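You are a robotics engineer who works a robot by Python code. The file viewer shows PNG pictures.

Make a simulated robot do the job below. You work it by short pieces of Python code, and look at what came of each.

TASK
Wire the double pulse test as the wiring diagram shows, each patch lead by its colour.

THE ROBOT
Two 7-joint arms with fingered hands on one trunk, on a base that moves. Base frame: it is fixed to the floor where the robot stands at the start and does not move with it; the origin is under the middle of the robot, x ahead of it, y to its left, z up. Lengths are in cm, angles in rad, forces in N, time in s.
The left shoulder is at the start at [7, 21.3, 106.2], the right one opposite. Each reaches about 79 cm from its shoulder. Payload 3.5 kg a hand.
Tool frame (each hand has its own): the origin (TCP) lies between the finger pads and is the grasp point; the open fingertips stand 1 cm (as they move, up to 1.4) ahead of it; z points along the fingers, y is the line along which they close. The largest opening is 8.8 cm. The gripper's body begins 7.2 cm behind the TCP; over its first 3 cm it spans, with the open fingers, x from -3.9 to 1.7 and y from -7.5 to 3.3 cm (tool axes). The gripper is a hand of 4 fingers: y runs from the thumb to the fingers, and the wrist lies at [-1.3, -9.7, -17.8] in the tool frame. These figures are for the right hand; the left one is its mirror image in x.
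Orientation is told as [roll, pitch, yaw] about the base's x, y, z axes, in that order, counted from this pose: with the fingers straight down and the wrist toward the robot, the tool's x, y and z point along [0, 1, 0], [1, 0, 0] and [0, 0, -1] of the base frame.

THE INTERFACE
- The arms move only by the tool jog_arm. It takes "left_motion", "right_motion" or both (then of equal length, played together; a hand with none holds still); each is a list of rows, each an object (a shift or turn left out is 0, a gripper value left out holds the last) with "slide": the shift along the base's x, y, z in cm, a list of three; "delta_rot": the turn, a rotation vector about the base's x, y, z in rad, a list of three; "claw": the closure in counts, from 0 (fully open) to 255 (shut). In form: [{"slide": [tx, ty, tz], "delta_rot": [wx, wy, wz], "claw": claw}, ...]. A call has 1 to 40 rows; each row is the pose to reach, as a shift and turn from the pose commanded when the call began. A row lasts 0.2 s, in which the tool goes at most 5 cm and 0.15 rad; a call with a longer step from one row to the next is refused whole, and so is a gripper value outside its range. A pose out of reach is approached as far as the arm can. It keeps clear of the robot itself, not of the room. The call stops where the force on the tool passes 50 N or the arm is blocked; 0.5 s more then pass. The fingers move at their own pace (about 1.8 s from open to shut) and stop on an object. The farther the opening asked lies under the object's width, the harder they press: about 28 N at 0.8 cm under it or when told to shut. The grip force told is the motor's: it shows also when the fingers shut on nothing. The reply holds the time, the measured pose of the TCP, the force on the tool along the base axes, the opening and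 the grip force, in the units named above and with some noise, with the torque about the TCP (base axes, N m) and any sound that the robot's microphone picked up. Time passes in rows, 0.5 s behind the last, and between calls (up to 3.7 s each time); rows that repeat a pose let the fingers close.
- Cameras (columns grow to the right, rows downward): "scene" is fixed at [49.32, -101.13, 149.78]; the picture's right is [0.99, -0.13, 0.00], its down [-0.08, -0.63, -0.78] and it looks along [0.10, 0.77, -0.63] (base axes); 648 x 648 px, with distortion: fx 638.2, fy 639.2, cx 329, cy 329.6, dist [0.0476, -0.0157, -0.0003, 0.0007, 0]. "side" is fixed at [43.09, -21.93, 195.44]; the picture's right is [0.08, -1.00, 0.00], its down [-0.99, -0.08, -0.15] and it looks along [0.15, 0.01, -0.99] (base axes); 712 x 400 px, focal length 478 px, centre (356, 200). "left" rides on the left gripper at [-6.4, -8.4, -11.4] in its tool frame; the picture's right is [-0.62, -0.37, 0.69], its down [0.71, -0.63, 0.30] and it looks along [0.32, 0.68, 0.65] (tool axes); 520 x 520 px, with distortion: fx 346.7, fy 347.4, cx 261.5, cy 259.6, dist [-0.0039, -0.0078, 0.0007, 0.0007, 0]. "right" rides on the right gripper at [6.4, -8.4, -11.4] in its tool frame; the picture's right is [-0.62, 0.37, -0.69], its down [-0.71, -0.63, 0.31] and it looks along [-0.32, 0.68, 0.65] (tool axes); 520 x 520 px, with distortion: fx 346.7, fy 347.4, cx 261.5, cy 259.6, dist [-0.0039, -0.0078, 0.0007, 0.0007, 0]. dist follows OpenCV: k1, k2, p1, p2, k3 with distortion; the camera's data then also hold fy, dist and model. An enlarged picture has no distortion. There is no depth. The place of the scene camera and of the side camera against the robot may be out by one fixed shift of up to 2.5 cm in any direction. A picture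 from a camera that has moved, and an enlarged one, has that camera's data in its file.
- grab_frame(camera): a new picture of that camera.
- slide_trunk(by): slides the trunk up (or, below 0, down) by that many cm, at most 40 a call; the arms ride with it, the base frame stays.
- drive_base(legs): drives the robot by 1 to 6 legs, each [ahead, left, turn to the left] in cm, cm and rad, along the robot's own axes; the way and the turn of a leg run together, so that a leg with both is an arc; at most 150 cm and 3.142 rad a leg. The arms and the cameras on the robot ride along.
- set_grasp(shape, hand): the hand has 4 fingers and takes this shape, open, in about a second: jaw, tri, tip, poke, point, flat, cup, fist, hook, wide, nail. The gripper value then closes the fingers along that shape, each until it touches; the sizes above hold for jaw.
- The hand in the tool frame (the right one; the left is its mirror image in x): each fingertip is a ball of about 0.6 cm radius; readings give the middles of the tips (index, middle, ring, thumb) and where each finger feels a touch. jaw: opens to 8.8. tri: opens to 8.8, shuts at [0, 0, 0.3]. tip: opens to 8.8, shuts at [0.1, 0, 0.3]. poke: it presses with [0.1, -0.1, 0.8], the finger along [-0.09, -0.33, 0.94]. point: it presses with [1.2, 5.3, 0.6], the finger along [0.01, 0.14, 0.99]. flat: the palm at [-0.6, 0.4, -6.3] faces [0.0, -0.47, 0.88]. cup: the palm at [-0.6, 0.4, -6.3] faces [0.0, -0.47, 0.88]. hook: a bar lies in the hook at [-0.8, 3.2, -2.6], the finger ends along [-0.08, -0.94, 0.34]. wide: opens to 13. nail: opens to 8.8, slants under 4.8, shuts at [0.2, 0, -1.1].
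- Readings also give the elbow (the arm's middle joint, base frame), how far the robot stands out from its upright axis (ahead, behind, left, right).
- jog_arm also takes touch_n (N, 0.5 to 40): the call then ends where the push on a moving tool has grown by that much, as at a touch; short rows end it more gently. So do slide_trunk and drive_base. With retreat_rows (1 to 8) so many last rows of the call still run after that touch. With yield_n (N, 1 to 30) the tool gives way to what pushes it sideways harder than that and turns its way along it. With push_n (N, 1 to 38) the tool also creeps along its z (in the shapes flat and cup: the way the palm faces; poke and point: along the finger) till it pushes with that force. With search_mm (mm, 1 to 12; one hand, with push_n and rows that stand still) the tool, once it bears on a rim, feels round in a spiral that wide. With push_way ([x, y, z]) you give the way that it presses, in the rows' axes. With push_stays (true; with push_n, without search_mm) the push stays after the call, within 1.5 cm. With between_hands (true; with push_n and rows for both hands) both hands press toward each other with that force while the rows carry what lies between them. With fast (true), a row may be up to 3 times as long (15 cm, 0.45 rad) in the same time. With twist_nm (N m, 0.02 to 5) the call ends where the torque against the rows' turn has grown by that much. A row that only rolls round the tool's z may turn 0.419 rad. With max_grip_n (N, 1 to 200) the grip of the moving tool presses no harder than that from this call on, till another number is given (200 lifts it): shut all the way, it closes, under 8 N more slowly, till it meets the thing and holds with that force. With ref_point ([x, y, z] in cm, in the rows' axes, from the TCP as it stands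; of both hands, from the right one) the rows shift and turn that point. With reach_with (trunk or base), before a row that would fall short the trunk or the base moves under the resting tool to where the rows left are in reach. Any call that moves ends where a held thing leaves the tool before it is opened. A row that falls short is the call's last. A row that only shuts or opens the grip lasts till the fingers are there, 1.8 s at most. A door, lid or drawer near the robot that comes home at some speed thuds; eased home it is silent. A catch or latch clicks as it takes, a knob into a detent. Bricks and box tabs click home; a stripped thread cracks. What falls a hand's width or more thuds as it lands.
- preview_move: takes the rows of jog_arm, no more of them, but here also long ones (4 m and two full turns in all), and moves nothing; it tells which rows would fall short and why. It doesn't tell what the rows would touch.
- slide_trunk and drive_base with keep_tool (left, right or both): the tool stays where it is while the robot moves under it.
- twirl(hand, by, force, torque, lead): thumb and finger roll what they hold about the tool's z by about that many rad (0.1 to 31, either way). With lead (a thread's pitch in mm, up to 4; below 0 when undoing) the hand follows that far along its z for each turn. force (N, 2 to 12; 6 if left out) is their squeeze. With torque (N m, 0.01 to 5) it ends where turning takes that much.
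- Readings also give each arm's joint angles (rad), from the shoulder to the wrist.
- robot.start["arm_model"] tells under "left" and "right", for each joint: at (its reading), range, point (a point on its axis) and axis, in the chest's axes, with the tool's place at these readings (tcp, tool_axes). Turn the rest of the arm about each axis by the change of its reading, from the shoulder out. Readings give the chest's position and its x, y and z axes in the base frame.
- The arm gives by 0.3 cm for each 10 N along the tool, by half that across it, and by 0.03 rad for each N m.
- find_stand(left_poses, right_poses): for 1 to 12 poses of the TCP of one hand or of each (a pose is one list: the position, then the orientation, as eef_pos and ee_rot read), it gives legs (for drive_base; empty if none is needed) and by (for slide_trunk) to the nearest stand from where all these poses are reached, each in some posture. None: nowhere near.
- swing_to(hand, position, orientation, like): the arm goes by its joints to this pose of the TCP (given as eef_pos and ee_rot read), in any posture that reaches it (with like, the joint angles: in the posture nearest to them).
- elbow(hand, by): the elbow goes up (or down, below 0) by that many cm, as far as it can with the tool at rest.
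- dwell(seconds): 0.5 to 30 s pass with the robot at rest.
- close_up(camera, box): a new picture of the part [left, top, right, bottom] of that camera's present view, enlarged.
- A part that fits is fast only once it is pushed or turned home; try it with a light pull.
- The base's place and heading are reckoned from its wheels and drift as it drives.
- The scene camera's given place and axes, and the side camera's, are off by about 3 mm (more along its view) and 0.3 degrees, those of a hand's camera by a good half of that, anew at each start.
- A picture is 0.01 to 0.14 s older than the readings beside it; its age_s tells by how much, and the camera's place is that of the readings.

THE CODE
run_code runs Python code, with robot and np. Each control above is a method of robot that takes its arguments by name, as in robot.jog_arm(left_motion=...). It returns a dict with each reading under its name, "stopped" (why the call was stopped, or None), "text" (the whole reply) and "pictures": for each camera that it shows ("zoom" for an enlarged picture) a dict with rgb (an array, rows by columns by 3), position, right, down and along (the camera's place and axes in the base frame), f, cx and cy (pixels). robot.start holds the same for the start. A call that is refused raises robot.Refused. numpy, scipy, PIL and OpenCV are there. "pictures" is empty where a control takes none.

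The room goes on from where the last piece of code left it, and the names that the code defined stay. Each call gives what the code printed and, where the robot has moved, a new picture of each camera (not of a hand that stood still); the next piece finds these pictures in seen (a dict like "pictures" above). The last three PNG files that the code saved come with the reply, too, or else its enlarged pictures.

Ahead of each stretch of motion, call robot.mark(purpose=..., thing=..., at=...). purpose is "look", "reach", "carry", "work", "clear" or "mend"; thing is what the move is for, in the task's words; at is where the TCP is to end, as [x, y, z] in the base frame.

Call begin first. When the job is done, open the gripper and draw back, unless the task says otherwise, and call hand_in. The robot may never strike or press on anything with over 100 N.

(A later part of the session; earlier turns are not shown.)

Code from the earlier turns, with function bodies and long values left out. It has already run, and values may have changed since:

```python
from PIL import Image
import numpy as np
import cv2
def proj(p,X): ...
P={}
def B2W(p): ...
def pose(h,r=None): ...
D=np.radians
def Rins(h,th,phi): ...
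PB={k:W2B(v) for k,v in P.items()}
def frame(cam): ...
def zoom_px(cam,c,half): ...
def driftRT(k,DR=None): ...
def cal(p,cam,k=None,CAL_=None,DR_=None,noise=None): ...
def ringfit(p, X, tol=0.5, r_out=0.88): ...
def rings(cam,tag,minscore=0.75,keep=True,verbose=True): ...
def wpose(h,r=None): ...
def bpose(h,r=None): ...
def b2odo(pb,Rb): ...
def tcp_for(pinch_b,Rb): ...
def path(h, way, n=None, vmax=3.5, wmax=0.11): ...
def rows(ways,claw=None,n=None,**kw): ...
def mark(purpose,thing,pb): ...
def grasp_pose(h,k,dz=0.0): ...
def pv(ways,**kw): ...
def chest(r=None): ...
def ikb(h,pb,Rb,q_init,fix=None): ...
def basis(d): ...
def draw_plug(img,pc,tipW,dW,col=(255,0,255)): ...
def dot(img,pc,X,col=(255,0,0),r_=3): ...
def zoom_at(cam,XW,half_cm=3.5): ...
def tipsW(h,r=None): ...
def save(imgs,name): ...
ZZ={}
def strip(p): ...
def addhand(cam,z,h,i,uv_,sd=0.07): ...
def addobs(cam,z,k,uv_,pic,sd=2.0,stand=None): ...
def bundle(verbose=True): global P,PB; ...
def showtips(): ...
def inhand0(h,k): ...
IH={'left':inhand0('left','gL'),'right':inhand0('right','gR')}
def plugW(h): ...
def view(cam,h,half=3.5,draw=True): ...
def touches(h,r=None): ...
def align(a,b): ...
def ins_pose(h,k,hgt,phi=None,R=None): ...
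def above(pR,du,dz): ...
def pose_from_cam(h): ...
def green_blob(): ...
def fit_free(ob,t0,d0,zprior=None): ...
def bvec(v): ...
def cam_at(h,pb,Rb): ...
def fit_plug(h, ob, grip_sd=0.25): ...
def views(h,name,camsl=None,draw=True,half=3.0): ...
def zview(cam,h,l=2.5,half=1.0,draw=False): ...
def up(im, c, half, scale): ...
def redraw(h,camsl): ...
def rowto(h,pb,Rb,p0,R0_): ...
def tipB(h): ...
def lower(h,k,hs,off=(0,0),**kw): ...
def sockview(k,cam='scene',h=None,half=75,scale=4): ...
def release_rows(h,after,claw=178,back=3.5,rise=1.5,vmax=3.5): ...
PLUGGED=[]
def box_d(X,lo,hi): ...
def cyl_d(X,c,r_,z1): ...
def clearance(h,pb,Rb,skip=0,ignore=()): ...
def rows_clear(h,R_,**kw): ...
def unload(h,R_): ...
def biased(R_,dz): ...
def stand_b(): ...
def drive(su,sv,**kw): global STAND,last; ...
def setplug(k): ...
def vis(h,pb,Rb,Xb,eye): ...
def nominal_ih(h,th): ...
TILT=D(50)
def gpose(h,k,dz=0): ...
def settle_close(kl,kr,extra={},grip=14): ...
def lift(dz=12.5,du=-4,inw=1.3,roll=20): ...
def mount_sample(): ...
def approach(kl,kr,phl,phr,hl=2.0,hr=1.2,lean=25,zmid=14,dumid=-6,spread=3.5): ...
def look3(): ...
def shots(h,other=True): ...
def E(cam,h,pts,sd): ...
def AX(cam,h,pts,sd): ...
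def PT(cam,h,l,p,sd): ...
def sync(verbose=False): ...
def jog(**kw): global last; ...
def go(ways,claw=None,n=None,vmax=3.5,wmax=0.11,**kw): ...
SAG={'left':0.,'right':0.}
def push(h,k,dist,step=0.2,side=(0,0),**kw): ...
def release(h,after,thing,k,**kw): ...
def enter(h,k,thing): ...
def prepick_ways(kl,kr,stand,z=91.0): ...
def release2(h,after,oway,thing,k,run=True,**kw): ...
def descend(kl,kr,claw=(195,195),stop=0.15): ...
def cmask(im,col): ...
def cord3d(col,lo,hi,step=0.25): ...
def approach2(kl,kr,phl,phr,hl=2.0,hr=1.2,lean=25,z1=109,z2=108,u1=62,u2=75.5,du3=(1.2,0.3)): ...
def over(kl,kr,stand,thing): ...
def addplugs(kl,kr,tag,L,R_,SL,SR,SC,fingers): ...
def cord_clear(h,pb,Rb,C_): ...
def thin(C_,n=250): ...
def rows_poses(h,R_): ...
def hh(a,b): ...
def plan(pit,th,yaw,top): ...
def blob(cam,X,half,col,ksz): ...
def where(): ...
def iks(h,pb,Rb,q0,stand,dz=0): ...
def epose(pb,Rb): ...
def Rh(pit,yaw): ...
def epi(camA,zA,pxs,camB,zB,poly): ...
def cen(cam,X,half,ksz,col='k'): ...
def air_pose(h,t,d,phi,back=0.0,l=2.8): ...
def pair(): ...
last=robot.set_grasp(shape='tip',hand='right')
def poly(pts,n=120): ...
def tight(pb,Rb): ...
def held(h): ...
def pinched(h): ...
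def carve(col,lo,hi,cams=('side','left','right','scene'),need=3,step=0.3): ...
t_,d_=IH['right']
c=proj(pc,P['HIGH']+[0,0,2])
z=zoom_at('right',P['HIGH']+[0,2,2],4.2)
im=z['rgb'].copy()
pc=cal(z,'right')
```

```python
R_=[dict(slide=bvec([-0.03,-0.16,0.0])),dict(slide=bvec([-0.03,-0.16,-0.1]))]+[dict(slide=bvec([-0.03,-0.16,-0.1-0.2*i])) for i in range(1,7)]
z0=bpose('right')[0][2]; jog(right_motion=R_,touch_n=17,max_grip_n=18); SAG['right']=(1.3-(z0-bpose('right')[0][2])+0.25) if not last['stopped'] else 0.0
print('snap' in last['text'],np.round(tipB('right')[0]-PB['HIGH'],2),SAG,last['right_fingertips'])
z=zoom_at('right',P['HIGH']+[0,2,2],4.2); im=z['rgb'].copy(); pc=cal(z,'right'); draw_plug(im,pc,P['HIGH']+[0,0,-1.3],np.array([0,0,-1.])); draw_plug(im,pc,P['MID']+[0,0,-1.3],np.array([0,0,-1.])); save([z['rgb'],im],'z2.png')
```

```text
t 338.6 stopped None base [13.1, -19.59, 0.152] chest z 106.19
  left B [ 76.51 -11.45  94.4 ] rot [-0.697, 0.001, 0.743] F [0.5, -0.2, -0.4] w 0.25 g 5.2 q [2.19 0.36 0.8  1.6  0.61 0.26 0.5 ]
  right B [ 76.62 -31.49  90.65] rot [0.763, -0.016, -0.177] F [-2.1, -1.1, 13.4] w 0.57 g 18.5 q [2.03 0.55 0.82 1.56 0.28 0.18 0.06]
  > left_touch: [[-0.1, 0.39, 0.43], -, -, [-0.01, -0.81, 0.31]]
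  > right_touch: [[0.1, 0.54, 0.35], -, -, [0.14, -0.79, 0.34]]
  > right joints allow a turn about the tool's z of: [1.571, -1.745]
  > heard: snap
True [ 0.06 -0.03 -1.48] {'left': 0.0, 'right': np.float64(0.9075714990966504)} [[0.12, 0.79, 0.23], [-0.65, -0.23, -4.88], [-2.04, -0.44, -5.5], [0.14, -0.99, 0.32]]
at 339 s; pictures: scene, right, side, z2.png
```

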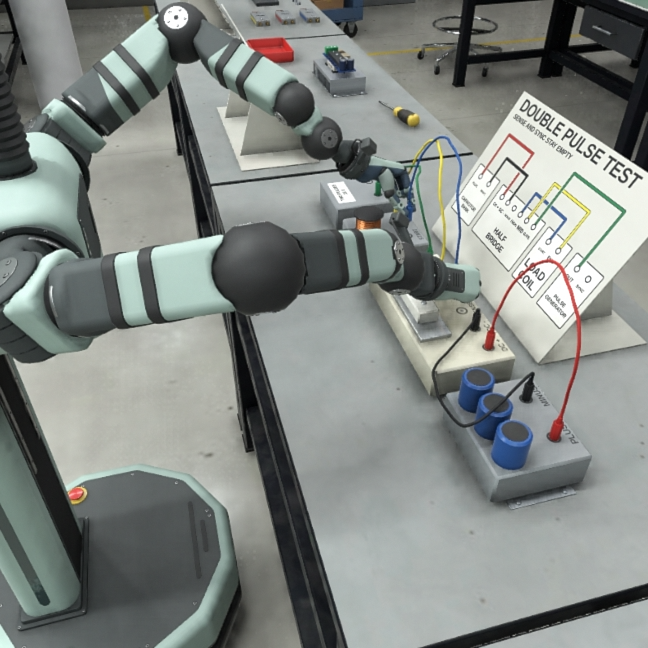

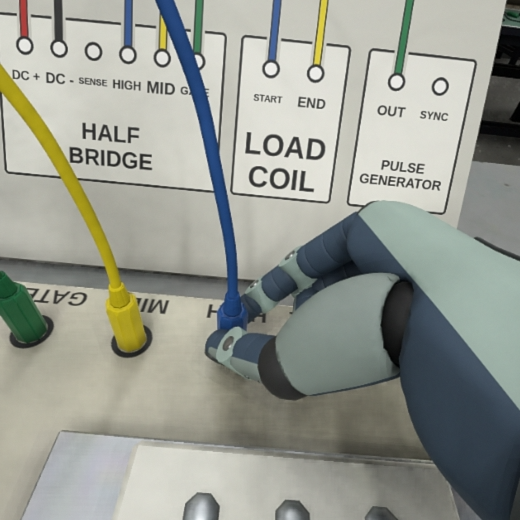

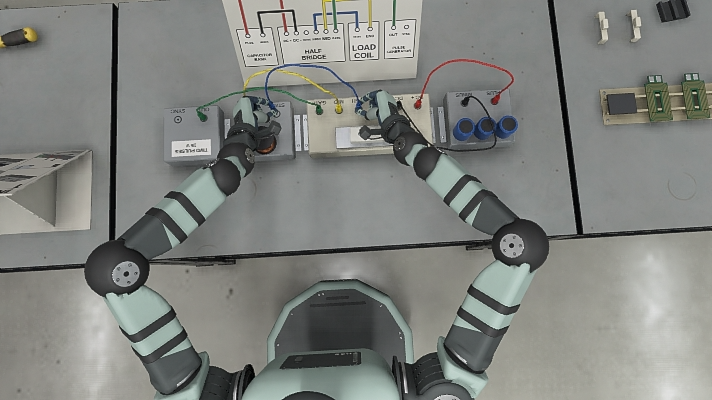

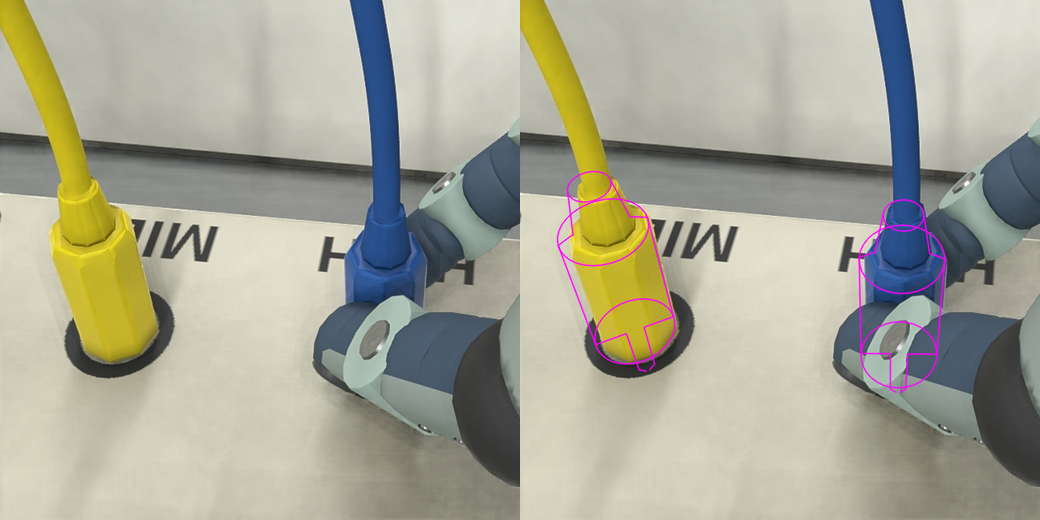

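```python
after=[(np.array([70.5,-34.5,97.5]),Rins('right',TILT,D(80))),(np.array([58,-30,97.]),Rins('right',D(55),D(98)))]
print(release('right',after,'blue patch lead','HIGH',back=2.5,rise=2.2)); print(last['left_fingertips'])
rings('right','22',keep=False); shots('left')
t_,d_=plugW('left')
for cam in ('left','right','scene','side'): print(cam,np.round(proj(cal(ZZ[cam,'left'],cam),np.array([t_-0.17*d_,t_-5*d_,P['START']])),1).tolist())
```

```text
12 every row is in reach (0.82, 'DCm', 12)
t 341.6 stopped None base [13.11, -19.59, 0.152] chest z 106.47
  left B [ 76.62 -11.41  94.29] rot [-0.695, 0.004, 0.744] F [0.7, -0.5, 0.2] w 0.25 g 5.1 q [2.19 0.37 0.8  1.6  0.61 0.26 0.5 ]
  right B [ 57.66 -29.13  97.1 ] rot [0.599, 0.007, 0.288] F [0.4, -0.6, 0.2] w 2.83 g 0.1 q [ 2.46  0.81  0.8   2.17  0.44  0.   -0.12]
  > left_touch: [[-0.18, 0.43, 0.39], -, -, [0.07, -0.77, 0.28]]
  > right joints allow a turn about the tool's z of: [3.84, -3.84]
True
[[-0.17, 0.66, 0.39], [0.64, -0.19, -4.71], [2.0, -0.44, -5.27], [0.12, -1.21, 0.23]]
right SYNC [0.08 0.08] 0.92; START [ 0.02 -0.06] 0.90
left [[294.4, 506.3], [245.0, 157.9], [316.5, 616.9]]
right [[253.4, 363.4], [274.0, 73.9], [248.5, 471.0]]
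scene [[320.3, 393.4], [333.7, 251.6], [315.5, 452.3]]
side [[375.1, 235.3], [352.5, 191.2], [385.7, 252.8]]
at 342 s; pictures: scene, right, side, z1.png, z2.png, z3.png
```

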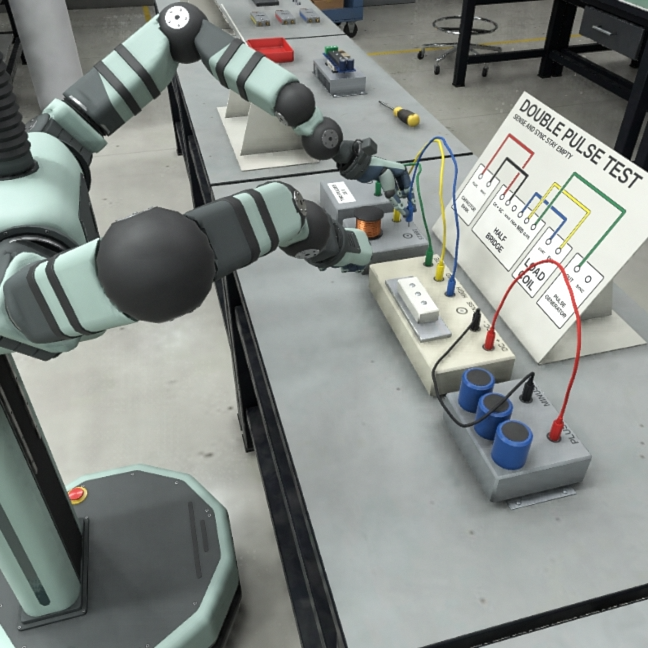

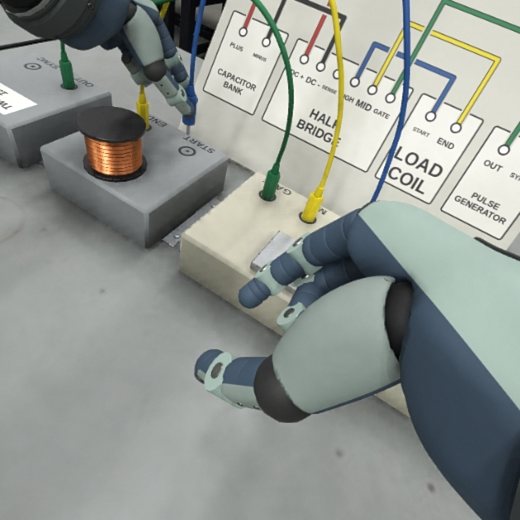

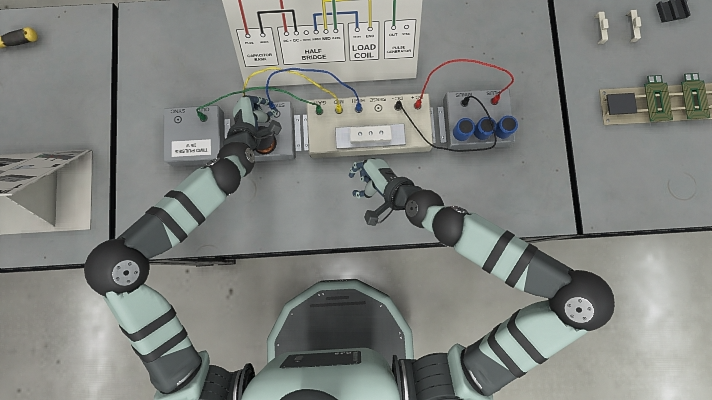

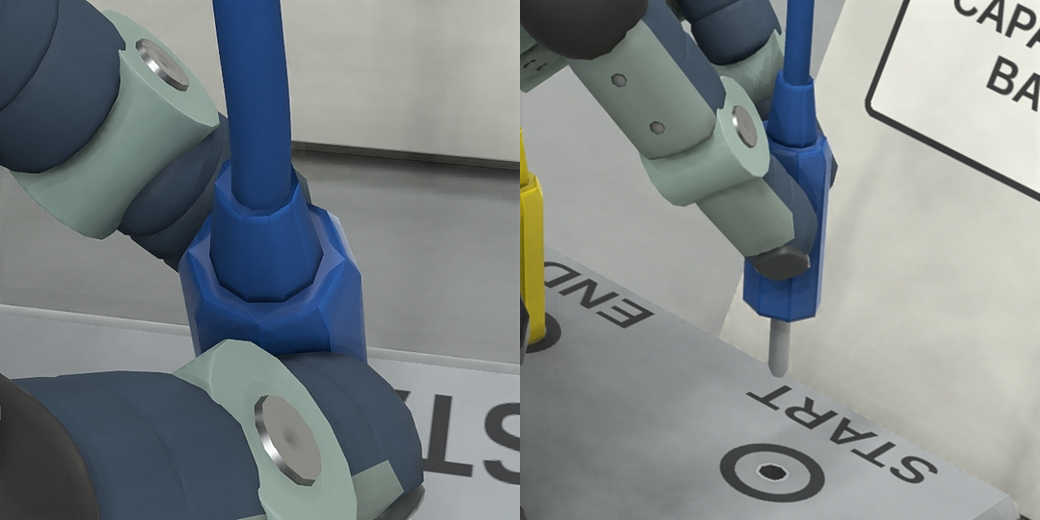

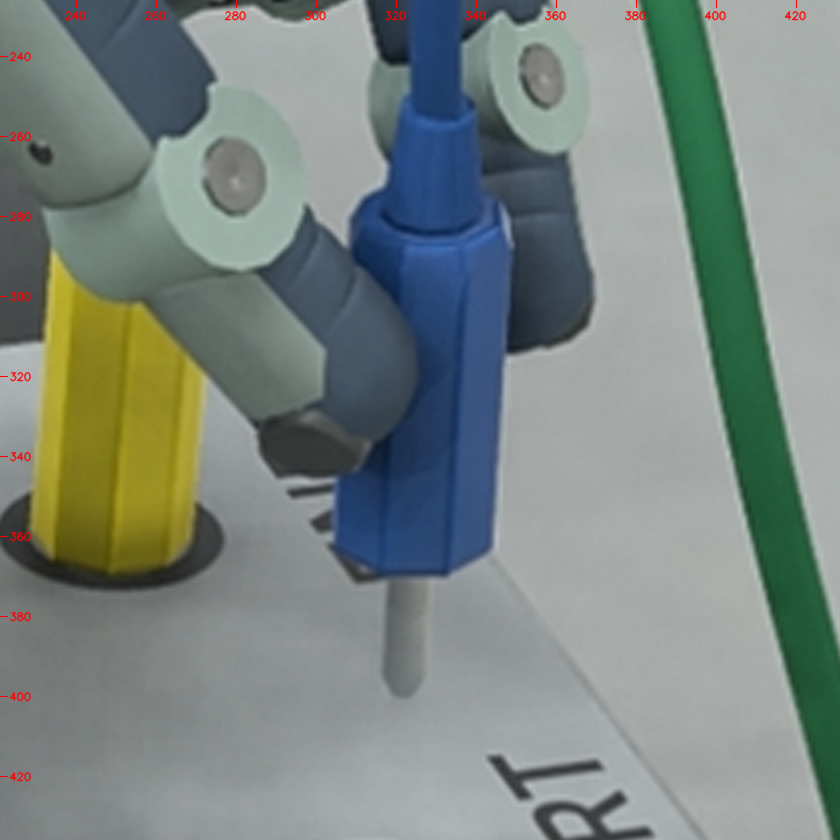

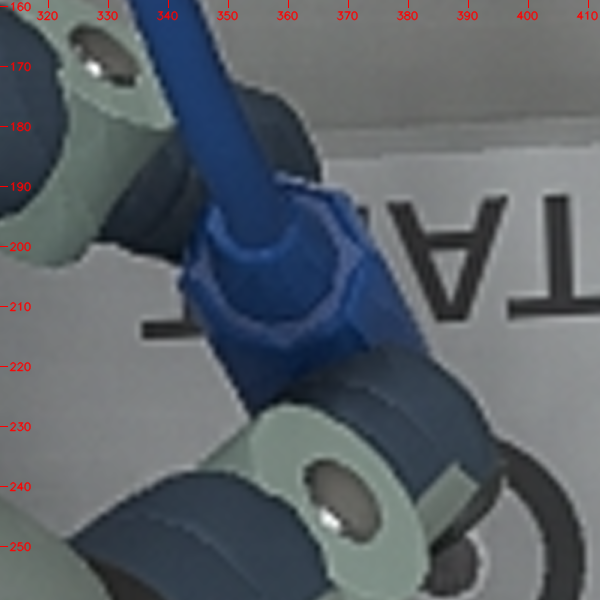

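```python
o=np.array([3.5,1])
fit_plug('left',PT('left','left',5.0,(262,184),10)+E('left','left',[(192,330),(365,320)],10)+PT('scene','left',0.17,(322,394.5),1.2)+AX('scene','left',[(323.3,372)],1)+PT('scene','left',5.0,(330,252.5),1.5)+E('scene','left',[(308,295),(349,295)],1.2)+PT('side','left',5.0,(354.5,195),1.2)+PT('side','left',4.0,(358.5,204),1.2)+PT('right','left',0.17,np.array([258,367])-o,2.5)+PT('right','left',5.0,np.array([276,80])-o,3))
t_,d_=IH['left']; pe,Re=ins_pose('left','START',-1.55); print('at the end',tight(pe,Re))
for ph in (52,56,60): print(ph,tight(*ins_pose('left','START',-1.55,ph)))
if abs((t_-np.array([-0.03,-0.27,0.31]))@d_-3.1)<0.4 and min(tight(pe,Re)[::2])>-0.1:
    mark('work','blue patch lead',ins_pose('left','START',-1.3)[0]); lower('left','START',[1.3,0.8,0.5,0.3,0.1,-0.1,-0.3,-0.5],touch_n=3.5); print(last['left_fingertips'])
    save(sockview('START','scene','left'),'z2.png'); save([zview('right','left',1.5,2.8),zview('right','left',1.5,2.8,draw=True)],'z1.png')
```

```text
left tip [ 1.95 -0.2   2.92] d [0.632 0.033 0.774] l 3.27 sd [0.04 0.05 0.02 0.01 0.01] res [-1.  -0.7 -0.5  0.5 -0.3 -0.1  0.1  0.2  1.  -0.9  0.   0.1 -0.1  0.6
 -0.5  0.7 -0.5 -0.1  0.1 -0.6 -0.2  0.5  0.1 -0.  -0.1]
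   tipB [ 76.99 -12.69  90.89] dB [ 0.033  0.006 -0.999]
at the end (-0.14, 12, 0.81, 25)
52 (0.13, 12, 0.48, 25)
56 (-0.13, 12, 0.81, 25)
60 (-0.32, 12, 0.89, 7)
at 342 s; pictures: none, as the robot has not moved
```

```python
p0,R0_=pose('left'); print(tight(*ins_pose('left','START',-1.55,51)))
R_=[rowto('left',*ins_pose('left','START',hg,ph),p0,R0_) for hg,ph in ((1.4,53.5),(0.9,51),(0.5,51),(0.3,51),(0.1,51),(-0.1,51),(-0.3,51),(-0.5,51))]
mark('work','blue patch lead',ins_pose('left','START',-1.3,51)[0]); jog(left_motion=R_,touch_n=3.5); print(np.round(tipB('left')[0]-PB['START'],2),np.round(tipB('left')[1],3),last['left_fingertips'])
save(sockview('START','scene','left'),'z2.png')
z=zoom_at('right',P['START']+[0,1.5,2],4); im=z['rgb'].copy(); draw_plug(im,cal(z,'right'),P['START']+[0,0,-0.4],np.array([0,0,-1.])); save([z['rgb'],im],'z1.png')
z=zoom_at('side',P['START']+[0,0,2],3); im=z['rgb'].copy(); pc=cal(z,'side'); draw_plug(im,pc,P['START']+[0,0,-0.4],np.array([0,0,-1.])); c=proj(pc,P['START']+[0,0,2]); save([up(z['rgb'],c,70,4),up(im,c,70,4)],'z3.png')
```

```text
(0.2, 12, 0.41, 25)
t 343.7 stopped None base [13.11, -19.59, 0.152] chest z 106.48
  left B [ 76.51 -11.54  91.98] rot [-0.688, 0.032, 0.835] F [-0.7, 0.3, 2.2] w 0.25 g 7.2 q [2.14 0.31 0.8  1.58 0.68 0.29 0.62]
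  right B [ 57.67 -29.19  97.14] rot [0.6, 0.007, 0.287] F [-0.7, -0.3, -0.1] w 2.83 g 0.2 q [ 2.46  0.81  0.8   2.17  0.44 -0.   -0.12]
  > left_touch: [[-0.23, 0.42, 0.47], -, -, [-0.07, -0.81, 0.31]]
  > left joints allow a turn about the tool's z of: [2.618, -1.047]
[ 0.1  -0.17 -0.49] [-0.    -0.002 -1.   ] [[-0.17, 0.66, 0.39], [0.64, -0.19, -4.71], [2.0, -0.44, -5.27], [-0.02, -1.24, 0.26]]
at 344 s; pictures: scene, left, side, z2.png, z1.png, z3.png
```

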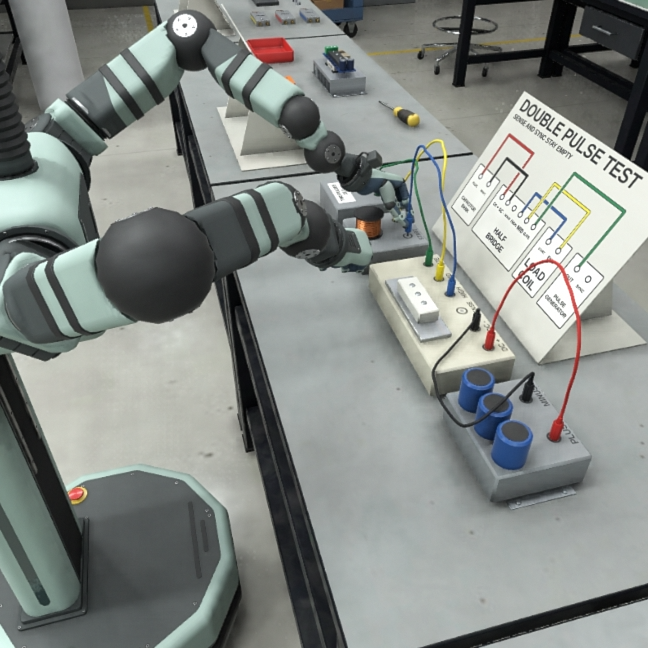

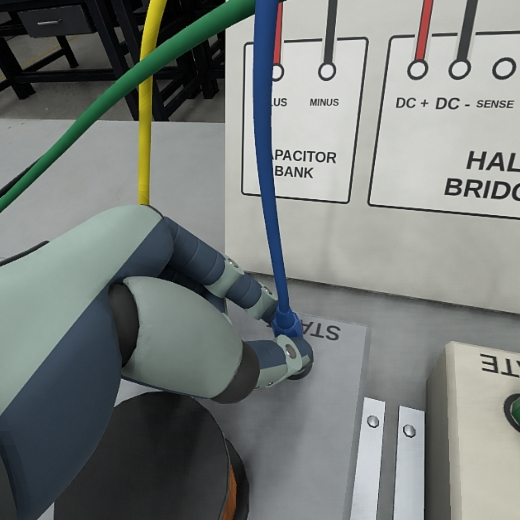

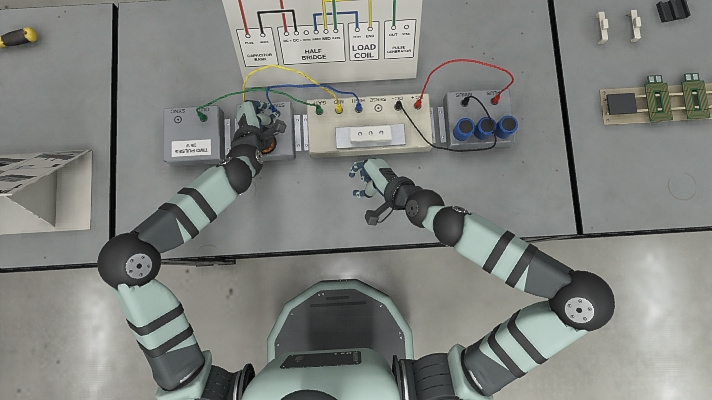

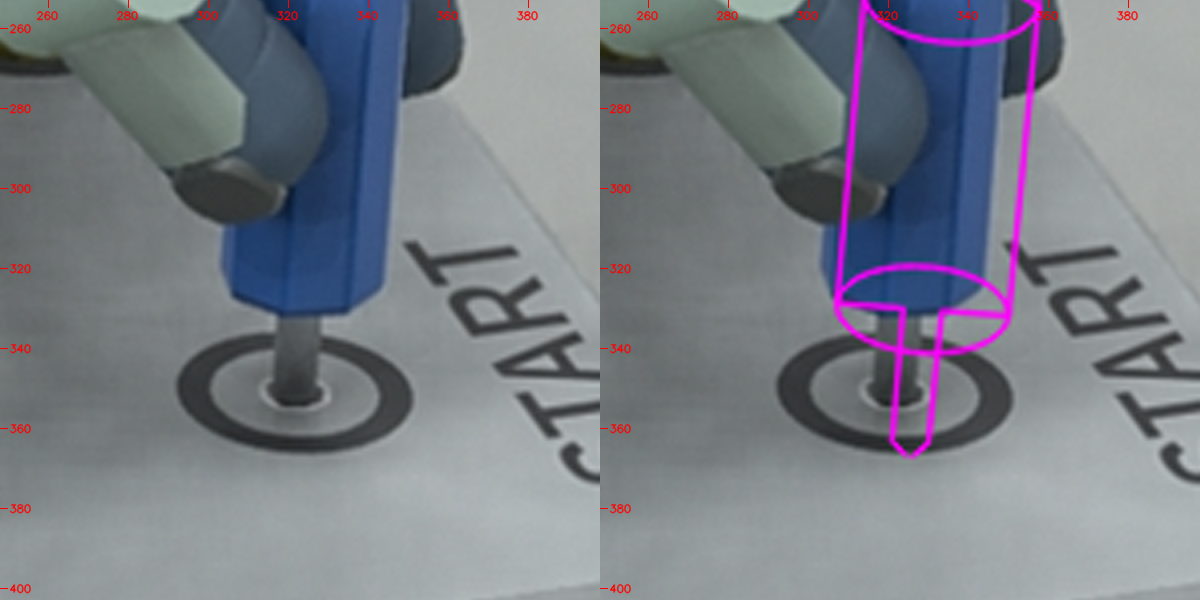

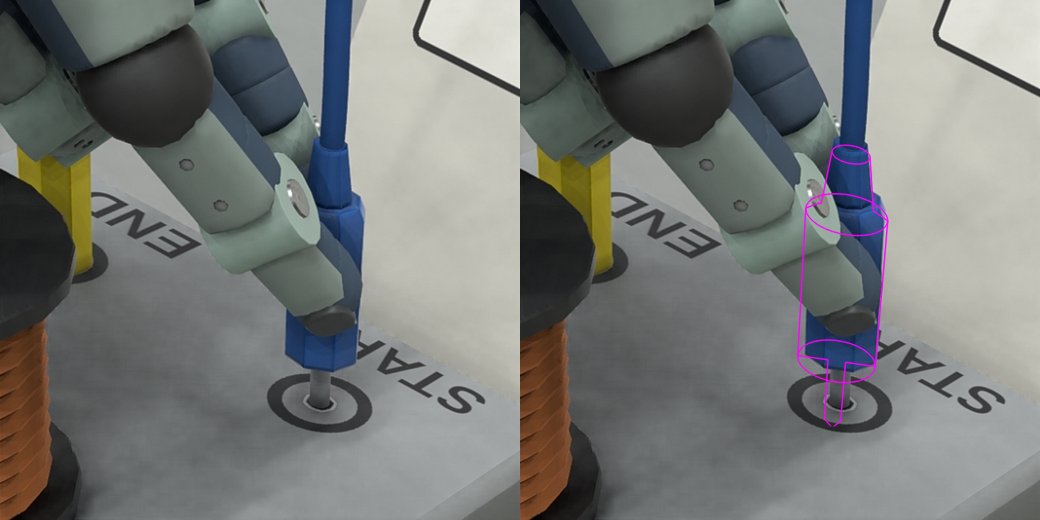

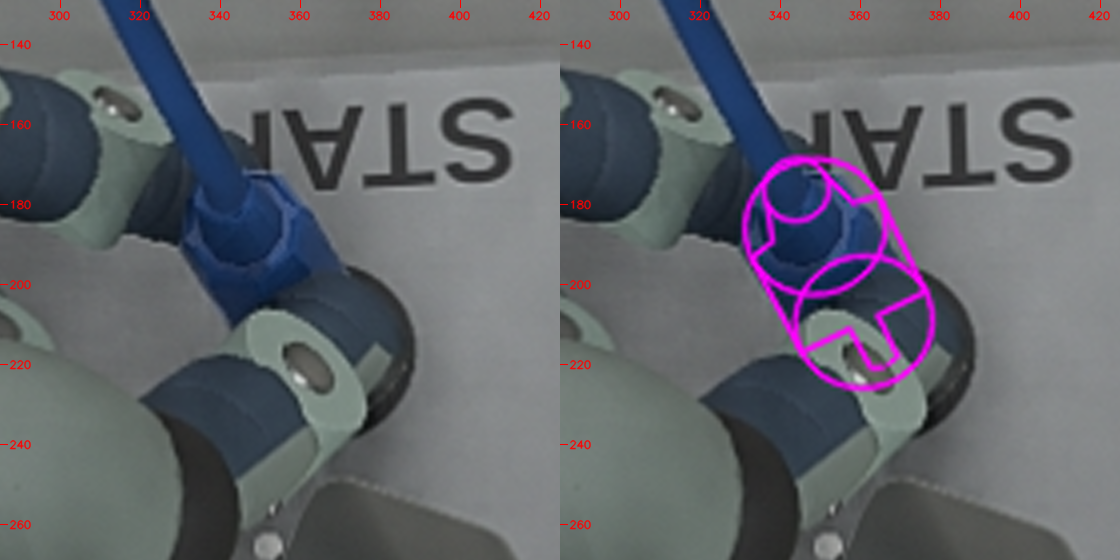

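```python
push('left','START',2.0,step=0.21,side=(0.0,-0.07),touch_n=16,max_grip_n=17); print('snap' in last['text'],last['left_wrist_torque'])
save(sockview('START','scene','left'),'z2.png')
z=zoom_at('right',P['START']+[0,2.5,2],5); save([z['rgb']],'z1.png'); save([zoom_at('scene',B2W([73,-10,98]),10)['rgb']],'z3.png')
```

```text
t 346.1 stopped None base [13.1, -19.59, 0.152] chest z 106.24
  left B [ 76.69 -11.67  90.91] rot [-0.698, 0.026, 0.835] F [-1.1, 2.1, 15.0] w 0.03 g 16.8 q [2.12 0.31 0.79 1.57 0.66 0.33 0.62]
  right B [ 57.6  -29.23  97.01] rot [0.6, 0.007, 0.287] F [0.2, -0.2, -0.1] w 2.83 g 0.1 q [ 2.46  0.81  0.8   2.17  0.44 -0.   -0.12]
  > left_touch: [[-0.06, 0.42, 0.44], -, -, [-0.11, -0.75, 0.3]]
  > left joints allow a turn about the tool's z of: [2.618, -1.745]
  > heard: snap
tip - socket [ 0.13 -0.2  -1.57] d [ 0.014 -0.007 -1.   ] [-0.06, 0.66, 0.44] [-0.12, -1.1, 0.25] sag 0.91
True [-0.01, -0.05, -0.01]
at 347 s; pictures: scene, left, side, z2.png, z1.png, z3.png
```

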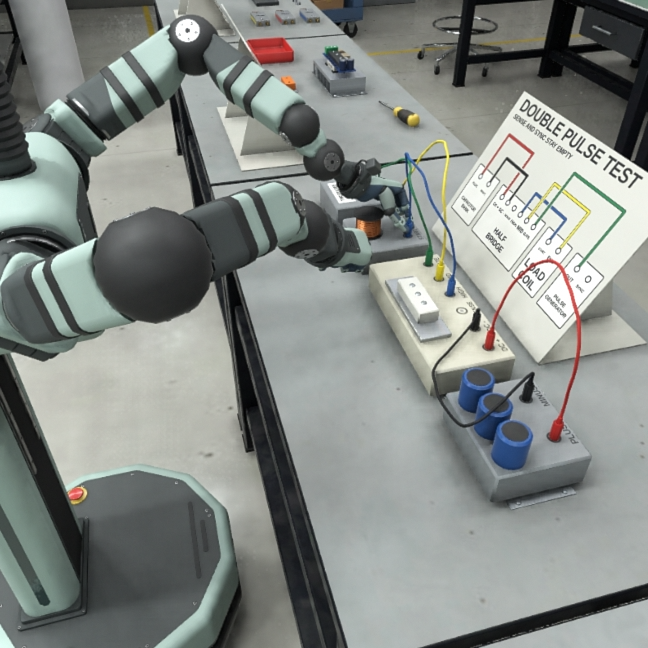

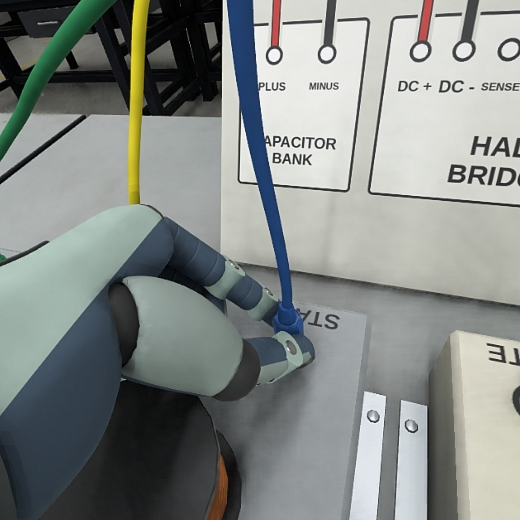

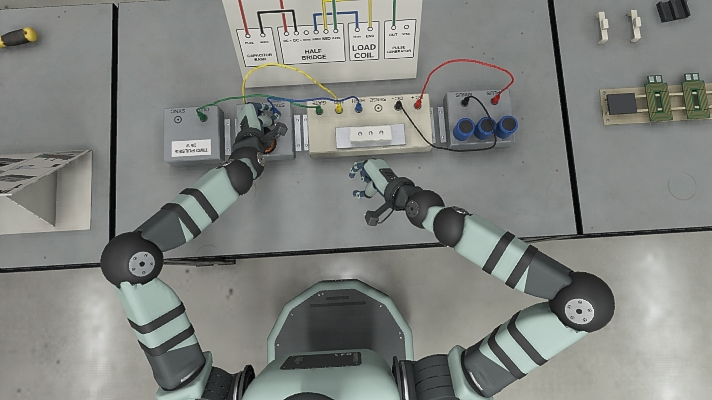

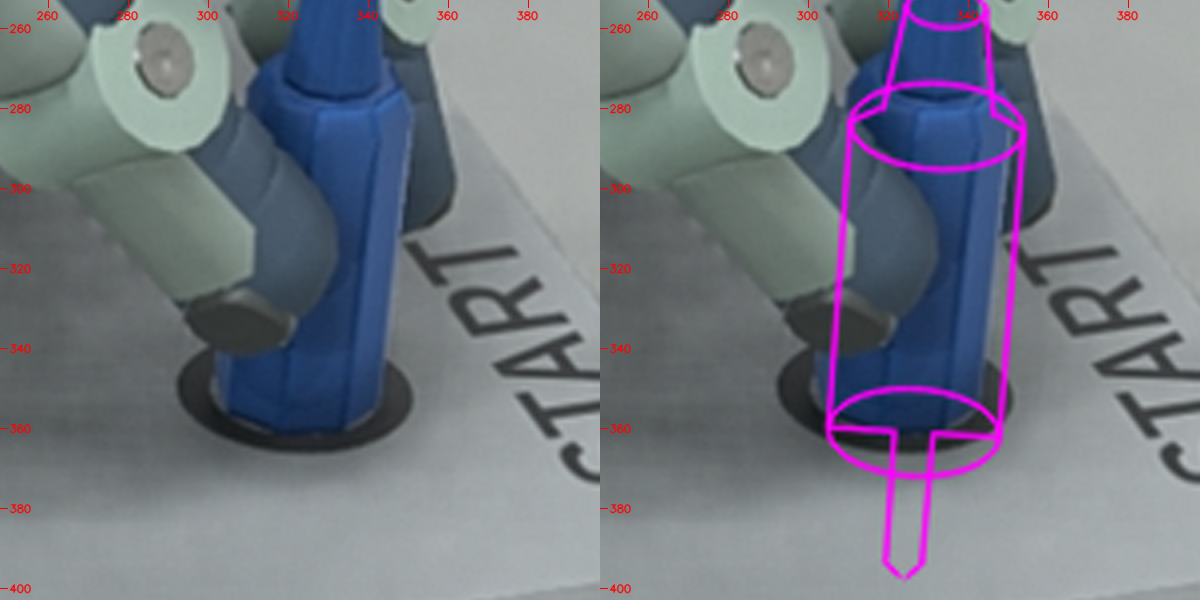

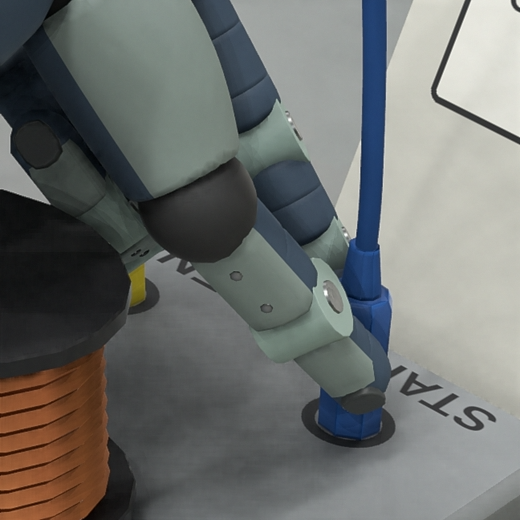

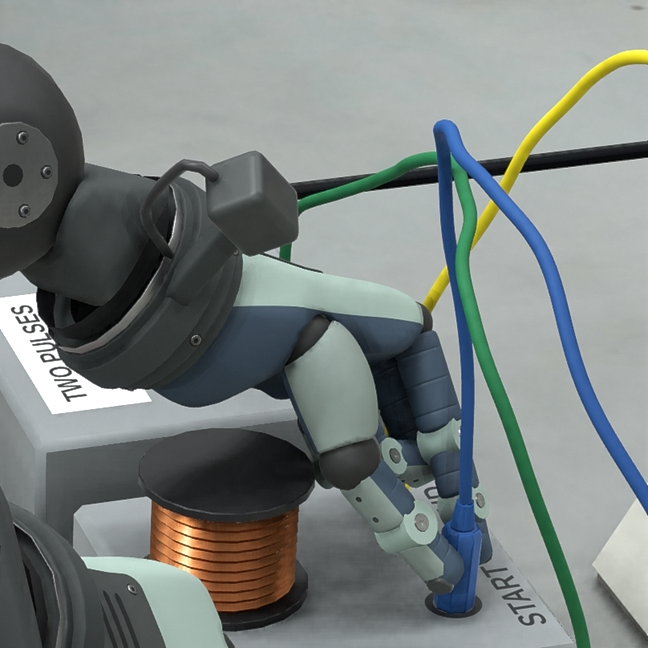

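```python
pb,Rb=bpose('left'); p0,R0_=pose('left')
first=[dict(rowto('left',pb+[0,0,0.15],Rb,p0,R0_),claw=197)]*2
way=[(pb+[0,0,2.5],Rb),(pb+[-1.6,0.8,4.3],Rb),(np.array([68,-9.5,97.6]),Rins('left',TILT,D(58))),(np.array([58,-7,99.]),Rins('left',TILT+D(8),D(72))),(np.array([51,-5,102.]),Rins('left',TILT+D(18),D(85)))]
n=path('left',way,vmax=3.0); rest=path('left',way,n,vmax=3.0)
for i,x in enumerate(rest):
    x['slide'][2]+=0.15*max(0,1-i/2); x['claw']=197 if i<7 else 110
RL=first+rest; PL=rows_poses('left',RL); print([tight(*q)[::2] for q in PL[:11]])
print([round(float(min(cyl_d((q[0]+q[1]@np.array([0,y_,0.3]))[None],PB['START'],.45,99)[0] for y_ in (1.45,-1.75))-0.6),2) for q in PL[:9]])
RR=[dict(x,claw=110) for x in path('right',[(np.array([51,-39,102.]),Rins('right',TILT+D(18),D(88)))],len(RL))]
RLb=biased(RL,SAG['left']); m=dict(left_motion=RLb,right_motion=RR); txt=[l for l in robot.preview_move(**m)['text'].split('\n') if 'fingertips' not in l]; print(len(RL),txt)
if not any('short' in l for l in txt) and min(min(tight(*q)[::2]) for q in PL[2:])>0.15:
    mark('clear','blue patch lead',way[-1][0]); jog(**m); PLUGGED.append('START'); SAG['left']=0.
    save([zoom_px('side',(265,108),115)['rgb']],'z1.png'); save([zoom_px('side',(430,108),115)['rgb']],'z2.png'); save([zoom_px('scene',(410,220),105)['rgb']],'z3.png')
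```

```text
[(0.3, 0.41), (0.3, 0.41), (0.41, 0.51), (0.65, 0.76), (1.79, 1.48), (3.93, 2.2), (5.12, 2.49), (7.09, 3.16), (9.36, 3.69), (11.78, 4.56), (14.32, 6.43)]
[0.44, 0.44, 0.44, 0.44, 0.56, 1.24, 3.34, 5.93, 8.57]
17 ['every row is in reach']
t 350.7 stopped None base [13.11, -19.59, 0.152] chest z 106.29
  left B [ 50.37  -4.3  102.03] rot [-0.368, 0.009, 0.241] F [0.0, 0.1, 0.1] w 4.76 g 0.1 q [ 2.75  1.03  1.05  2.43  1.1  -0.14  0.1 ]
  right B [ 51.01 -38.37 102.14] rot [0.386, -0.001, 0.12] F [-0.1, 0.7, -0.1] w 4.81 g 0.1 q [ 2.74  1.07  1.03  2.4   1.05 -0.14  0.  ]
  > left joints allow a turn about the tool's z of: [4.014, -3.316]
  > right joints allow a turn about the tool's z of: [3.491, -3.84]
at 351 s; pictures: scene, right, left, side, z1.png, z2.png, z3.png
```

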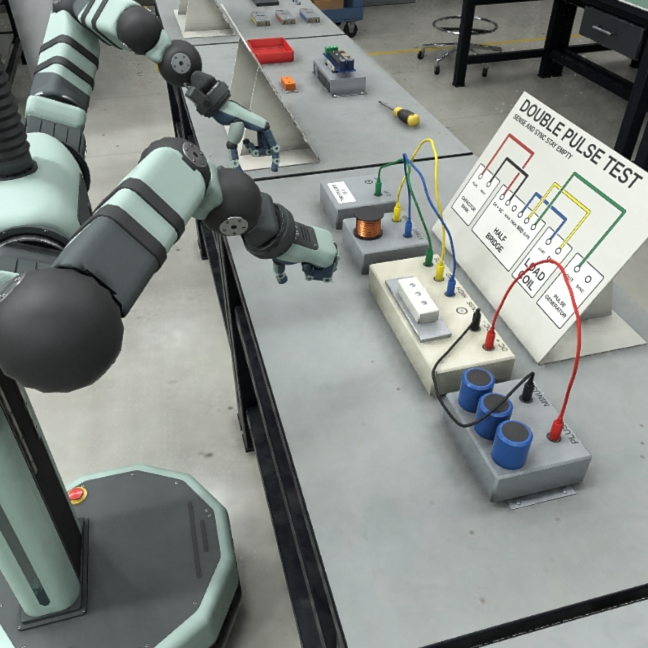

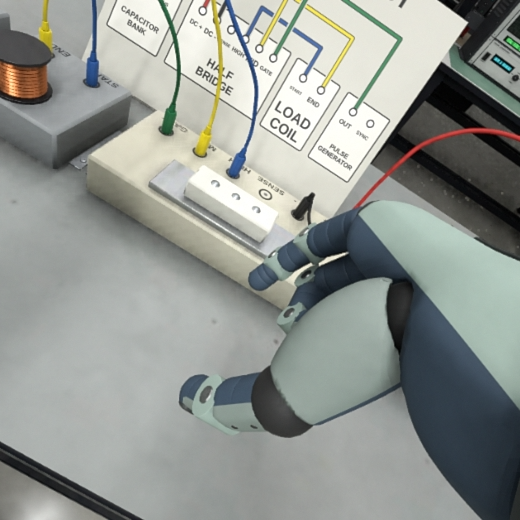

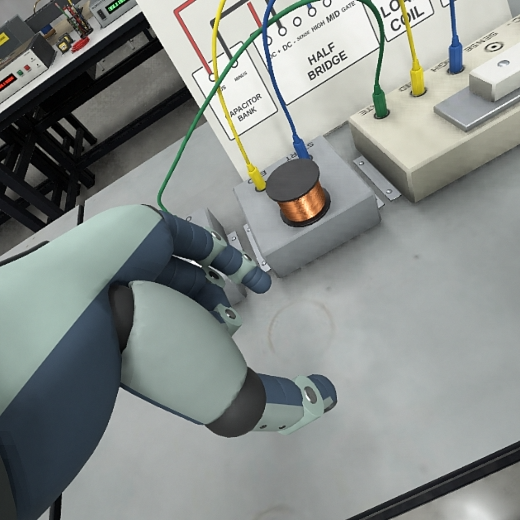

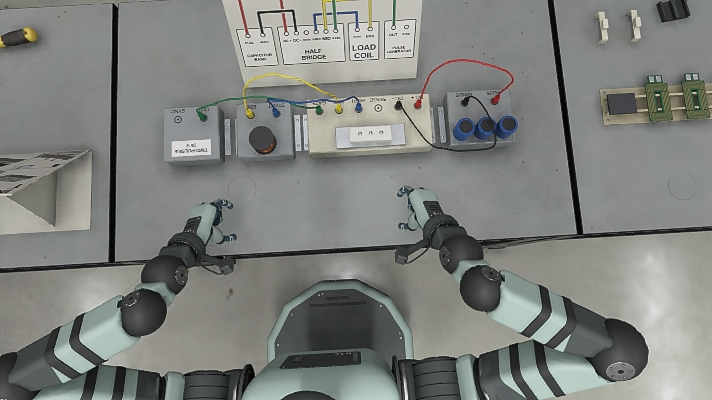

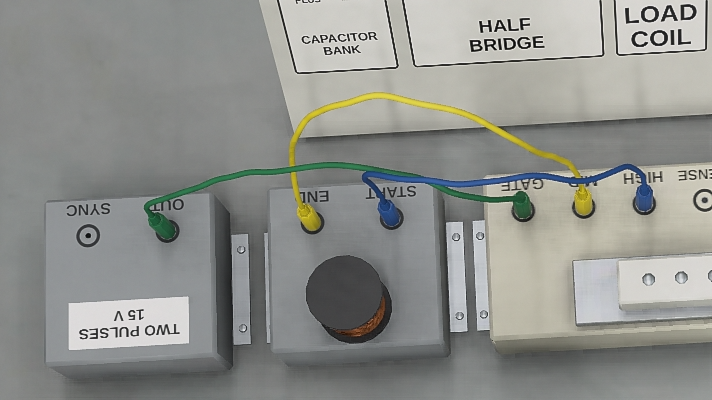

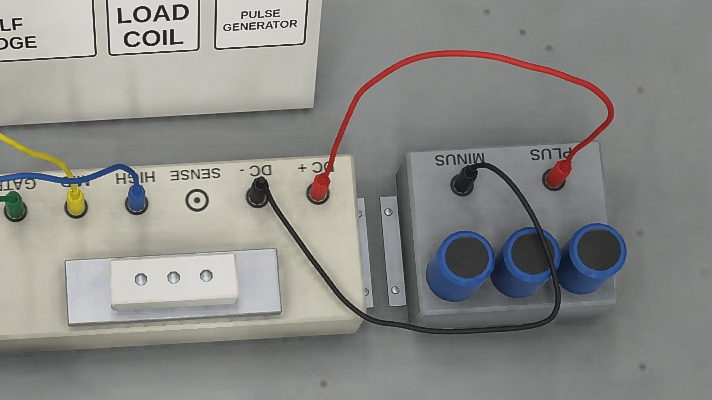

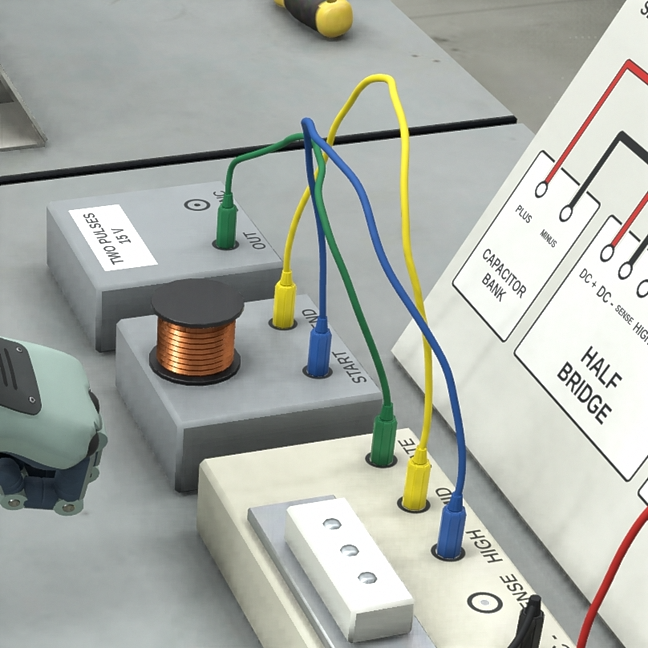

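```python
tiles=[]
for k in ['OUT','END','START','GATE','MID','HIGH','DCm','DCp','MINUS','PLUS']:
    z=zoom_at('scene',P[k]+[0,0,1.5],3); pc=cal(z,'scene'); c=proj(pc,P[k]+[0,0,1.6]); s=np.linalg.norm(proj(pc,P[k]+[0,0,3.7])-proj(pc,P[k]))
    hf=int(s*0.8); x,y=int(c[0]),int(c[1]); im=z['rgb'].copy(); q=proj(pc,P[k]+[0,0,3.7]); cv2.line(im,(int(q[0])-22,int(q[1])),(int(q[0])-12,int(q[1])),(255,0,255),1)
    tl=cv2.resize(im[y-hf:y+hf,x-hf:x+hf],(260,260),interpolation=cv2.INTER_CUBIC); cv2.putText(tl,k,(4,16),0,0.55,(255,0,255),1,cv2.LINE_AA); tiles.append(tl)
Image.fromarray(np.vstack([np.hstack(tiles[:5]),np.hstack(tiles[5:])])).save('z1.png')
save([zoom_px('scene',(550,205),108)['rgb']],'z2.png')
a=robot.start['pictures']['side']['rgb']; b=frame('side')['rgb']; Image.fromarray(np.vstack([a[:270],b[:270]])).save('z3.png')
```

```text
at 351 s; pictures: z1.png, z2.png, z3.png
```

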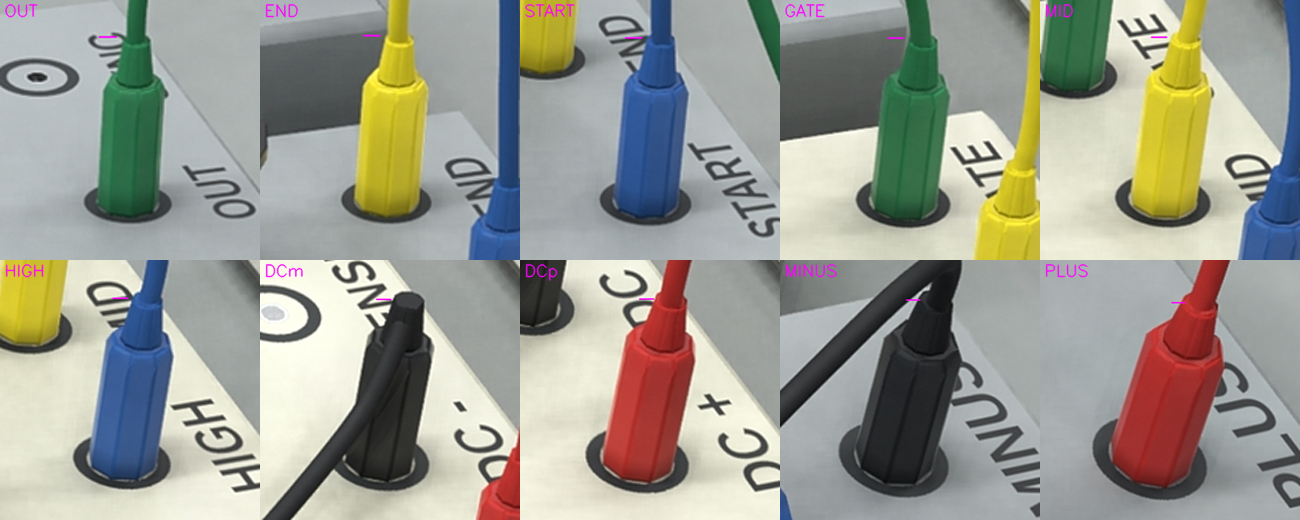

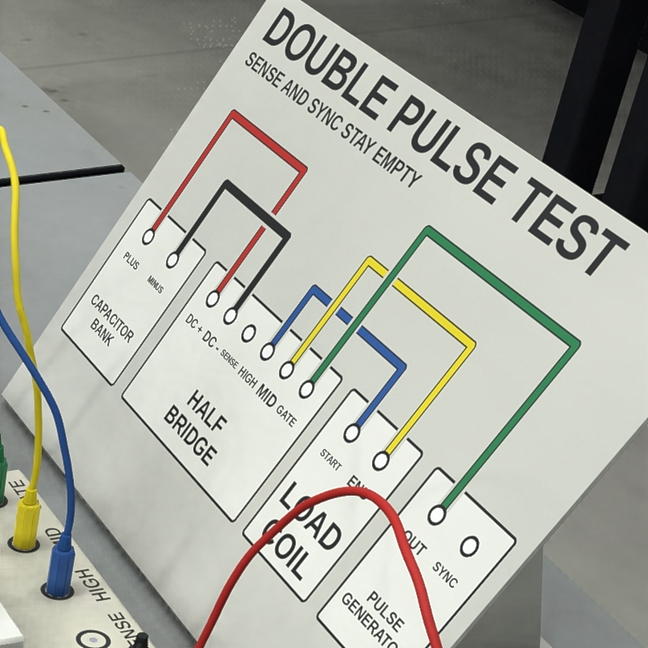

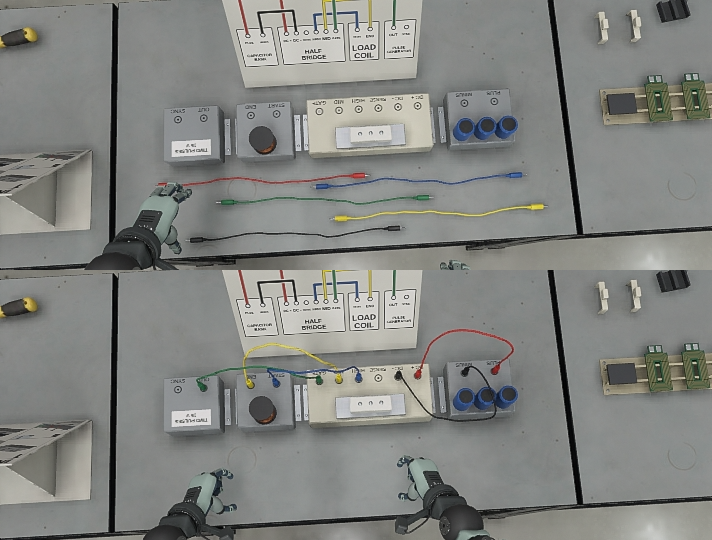

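Request:
hand_in()

```text
Handed in.
```

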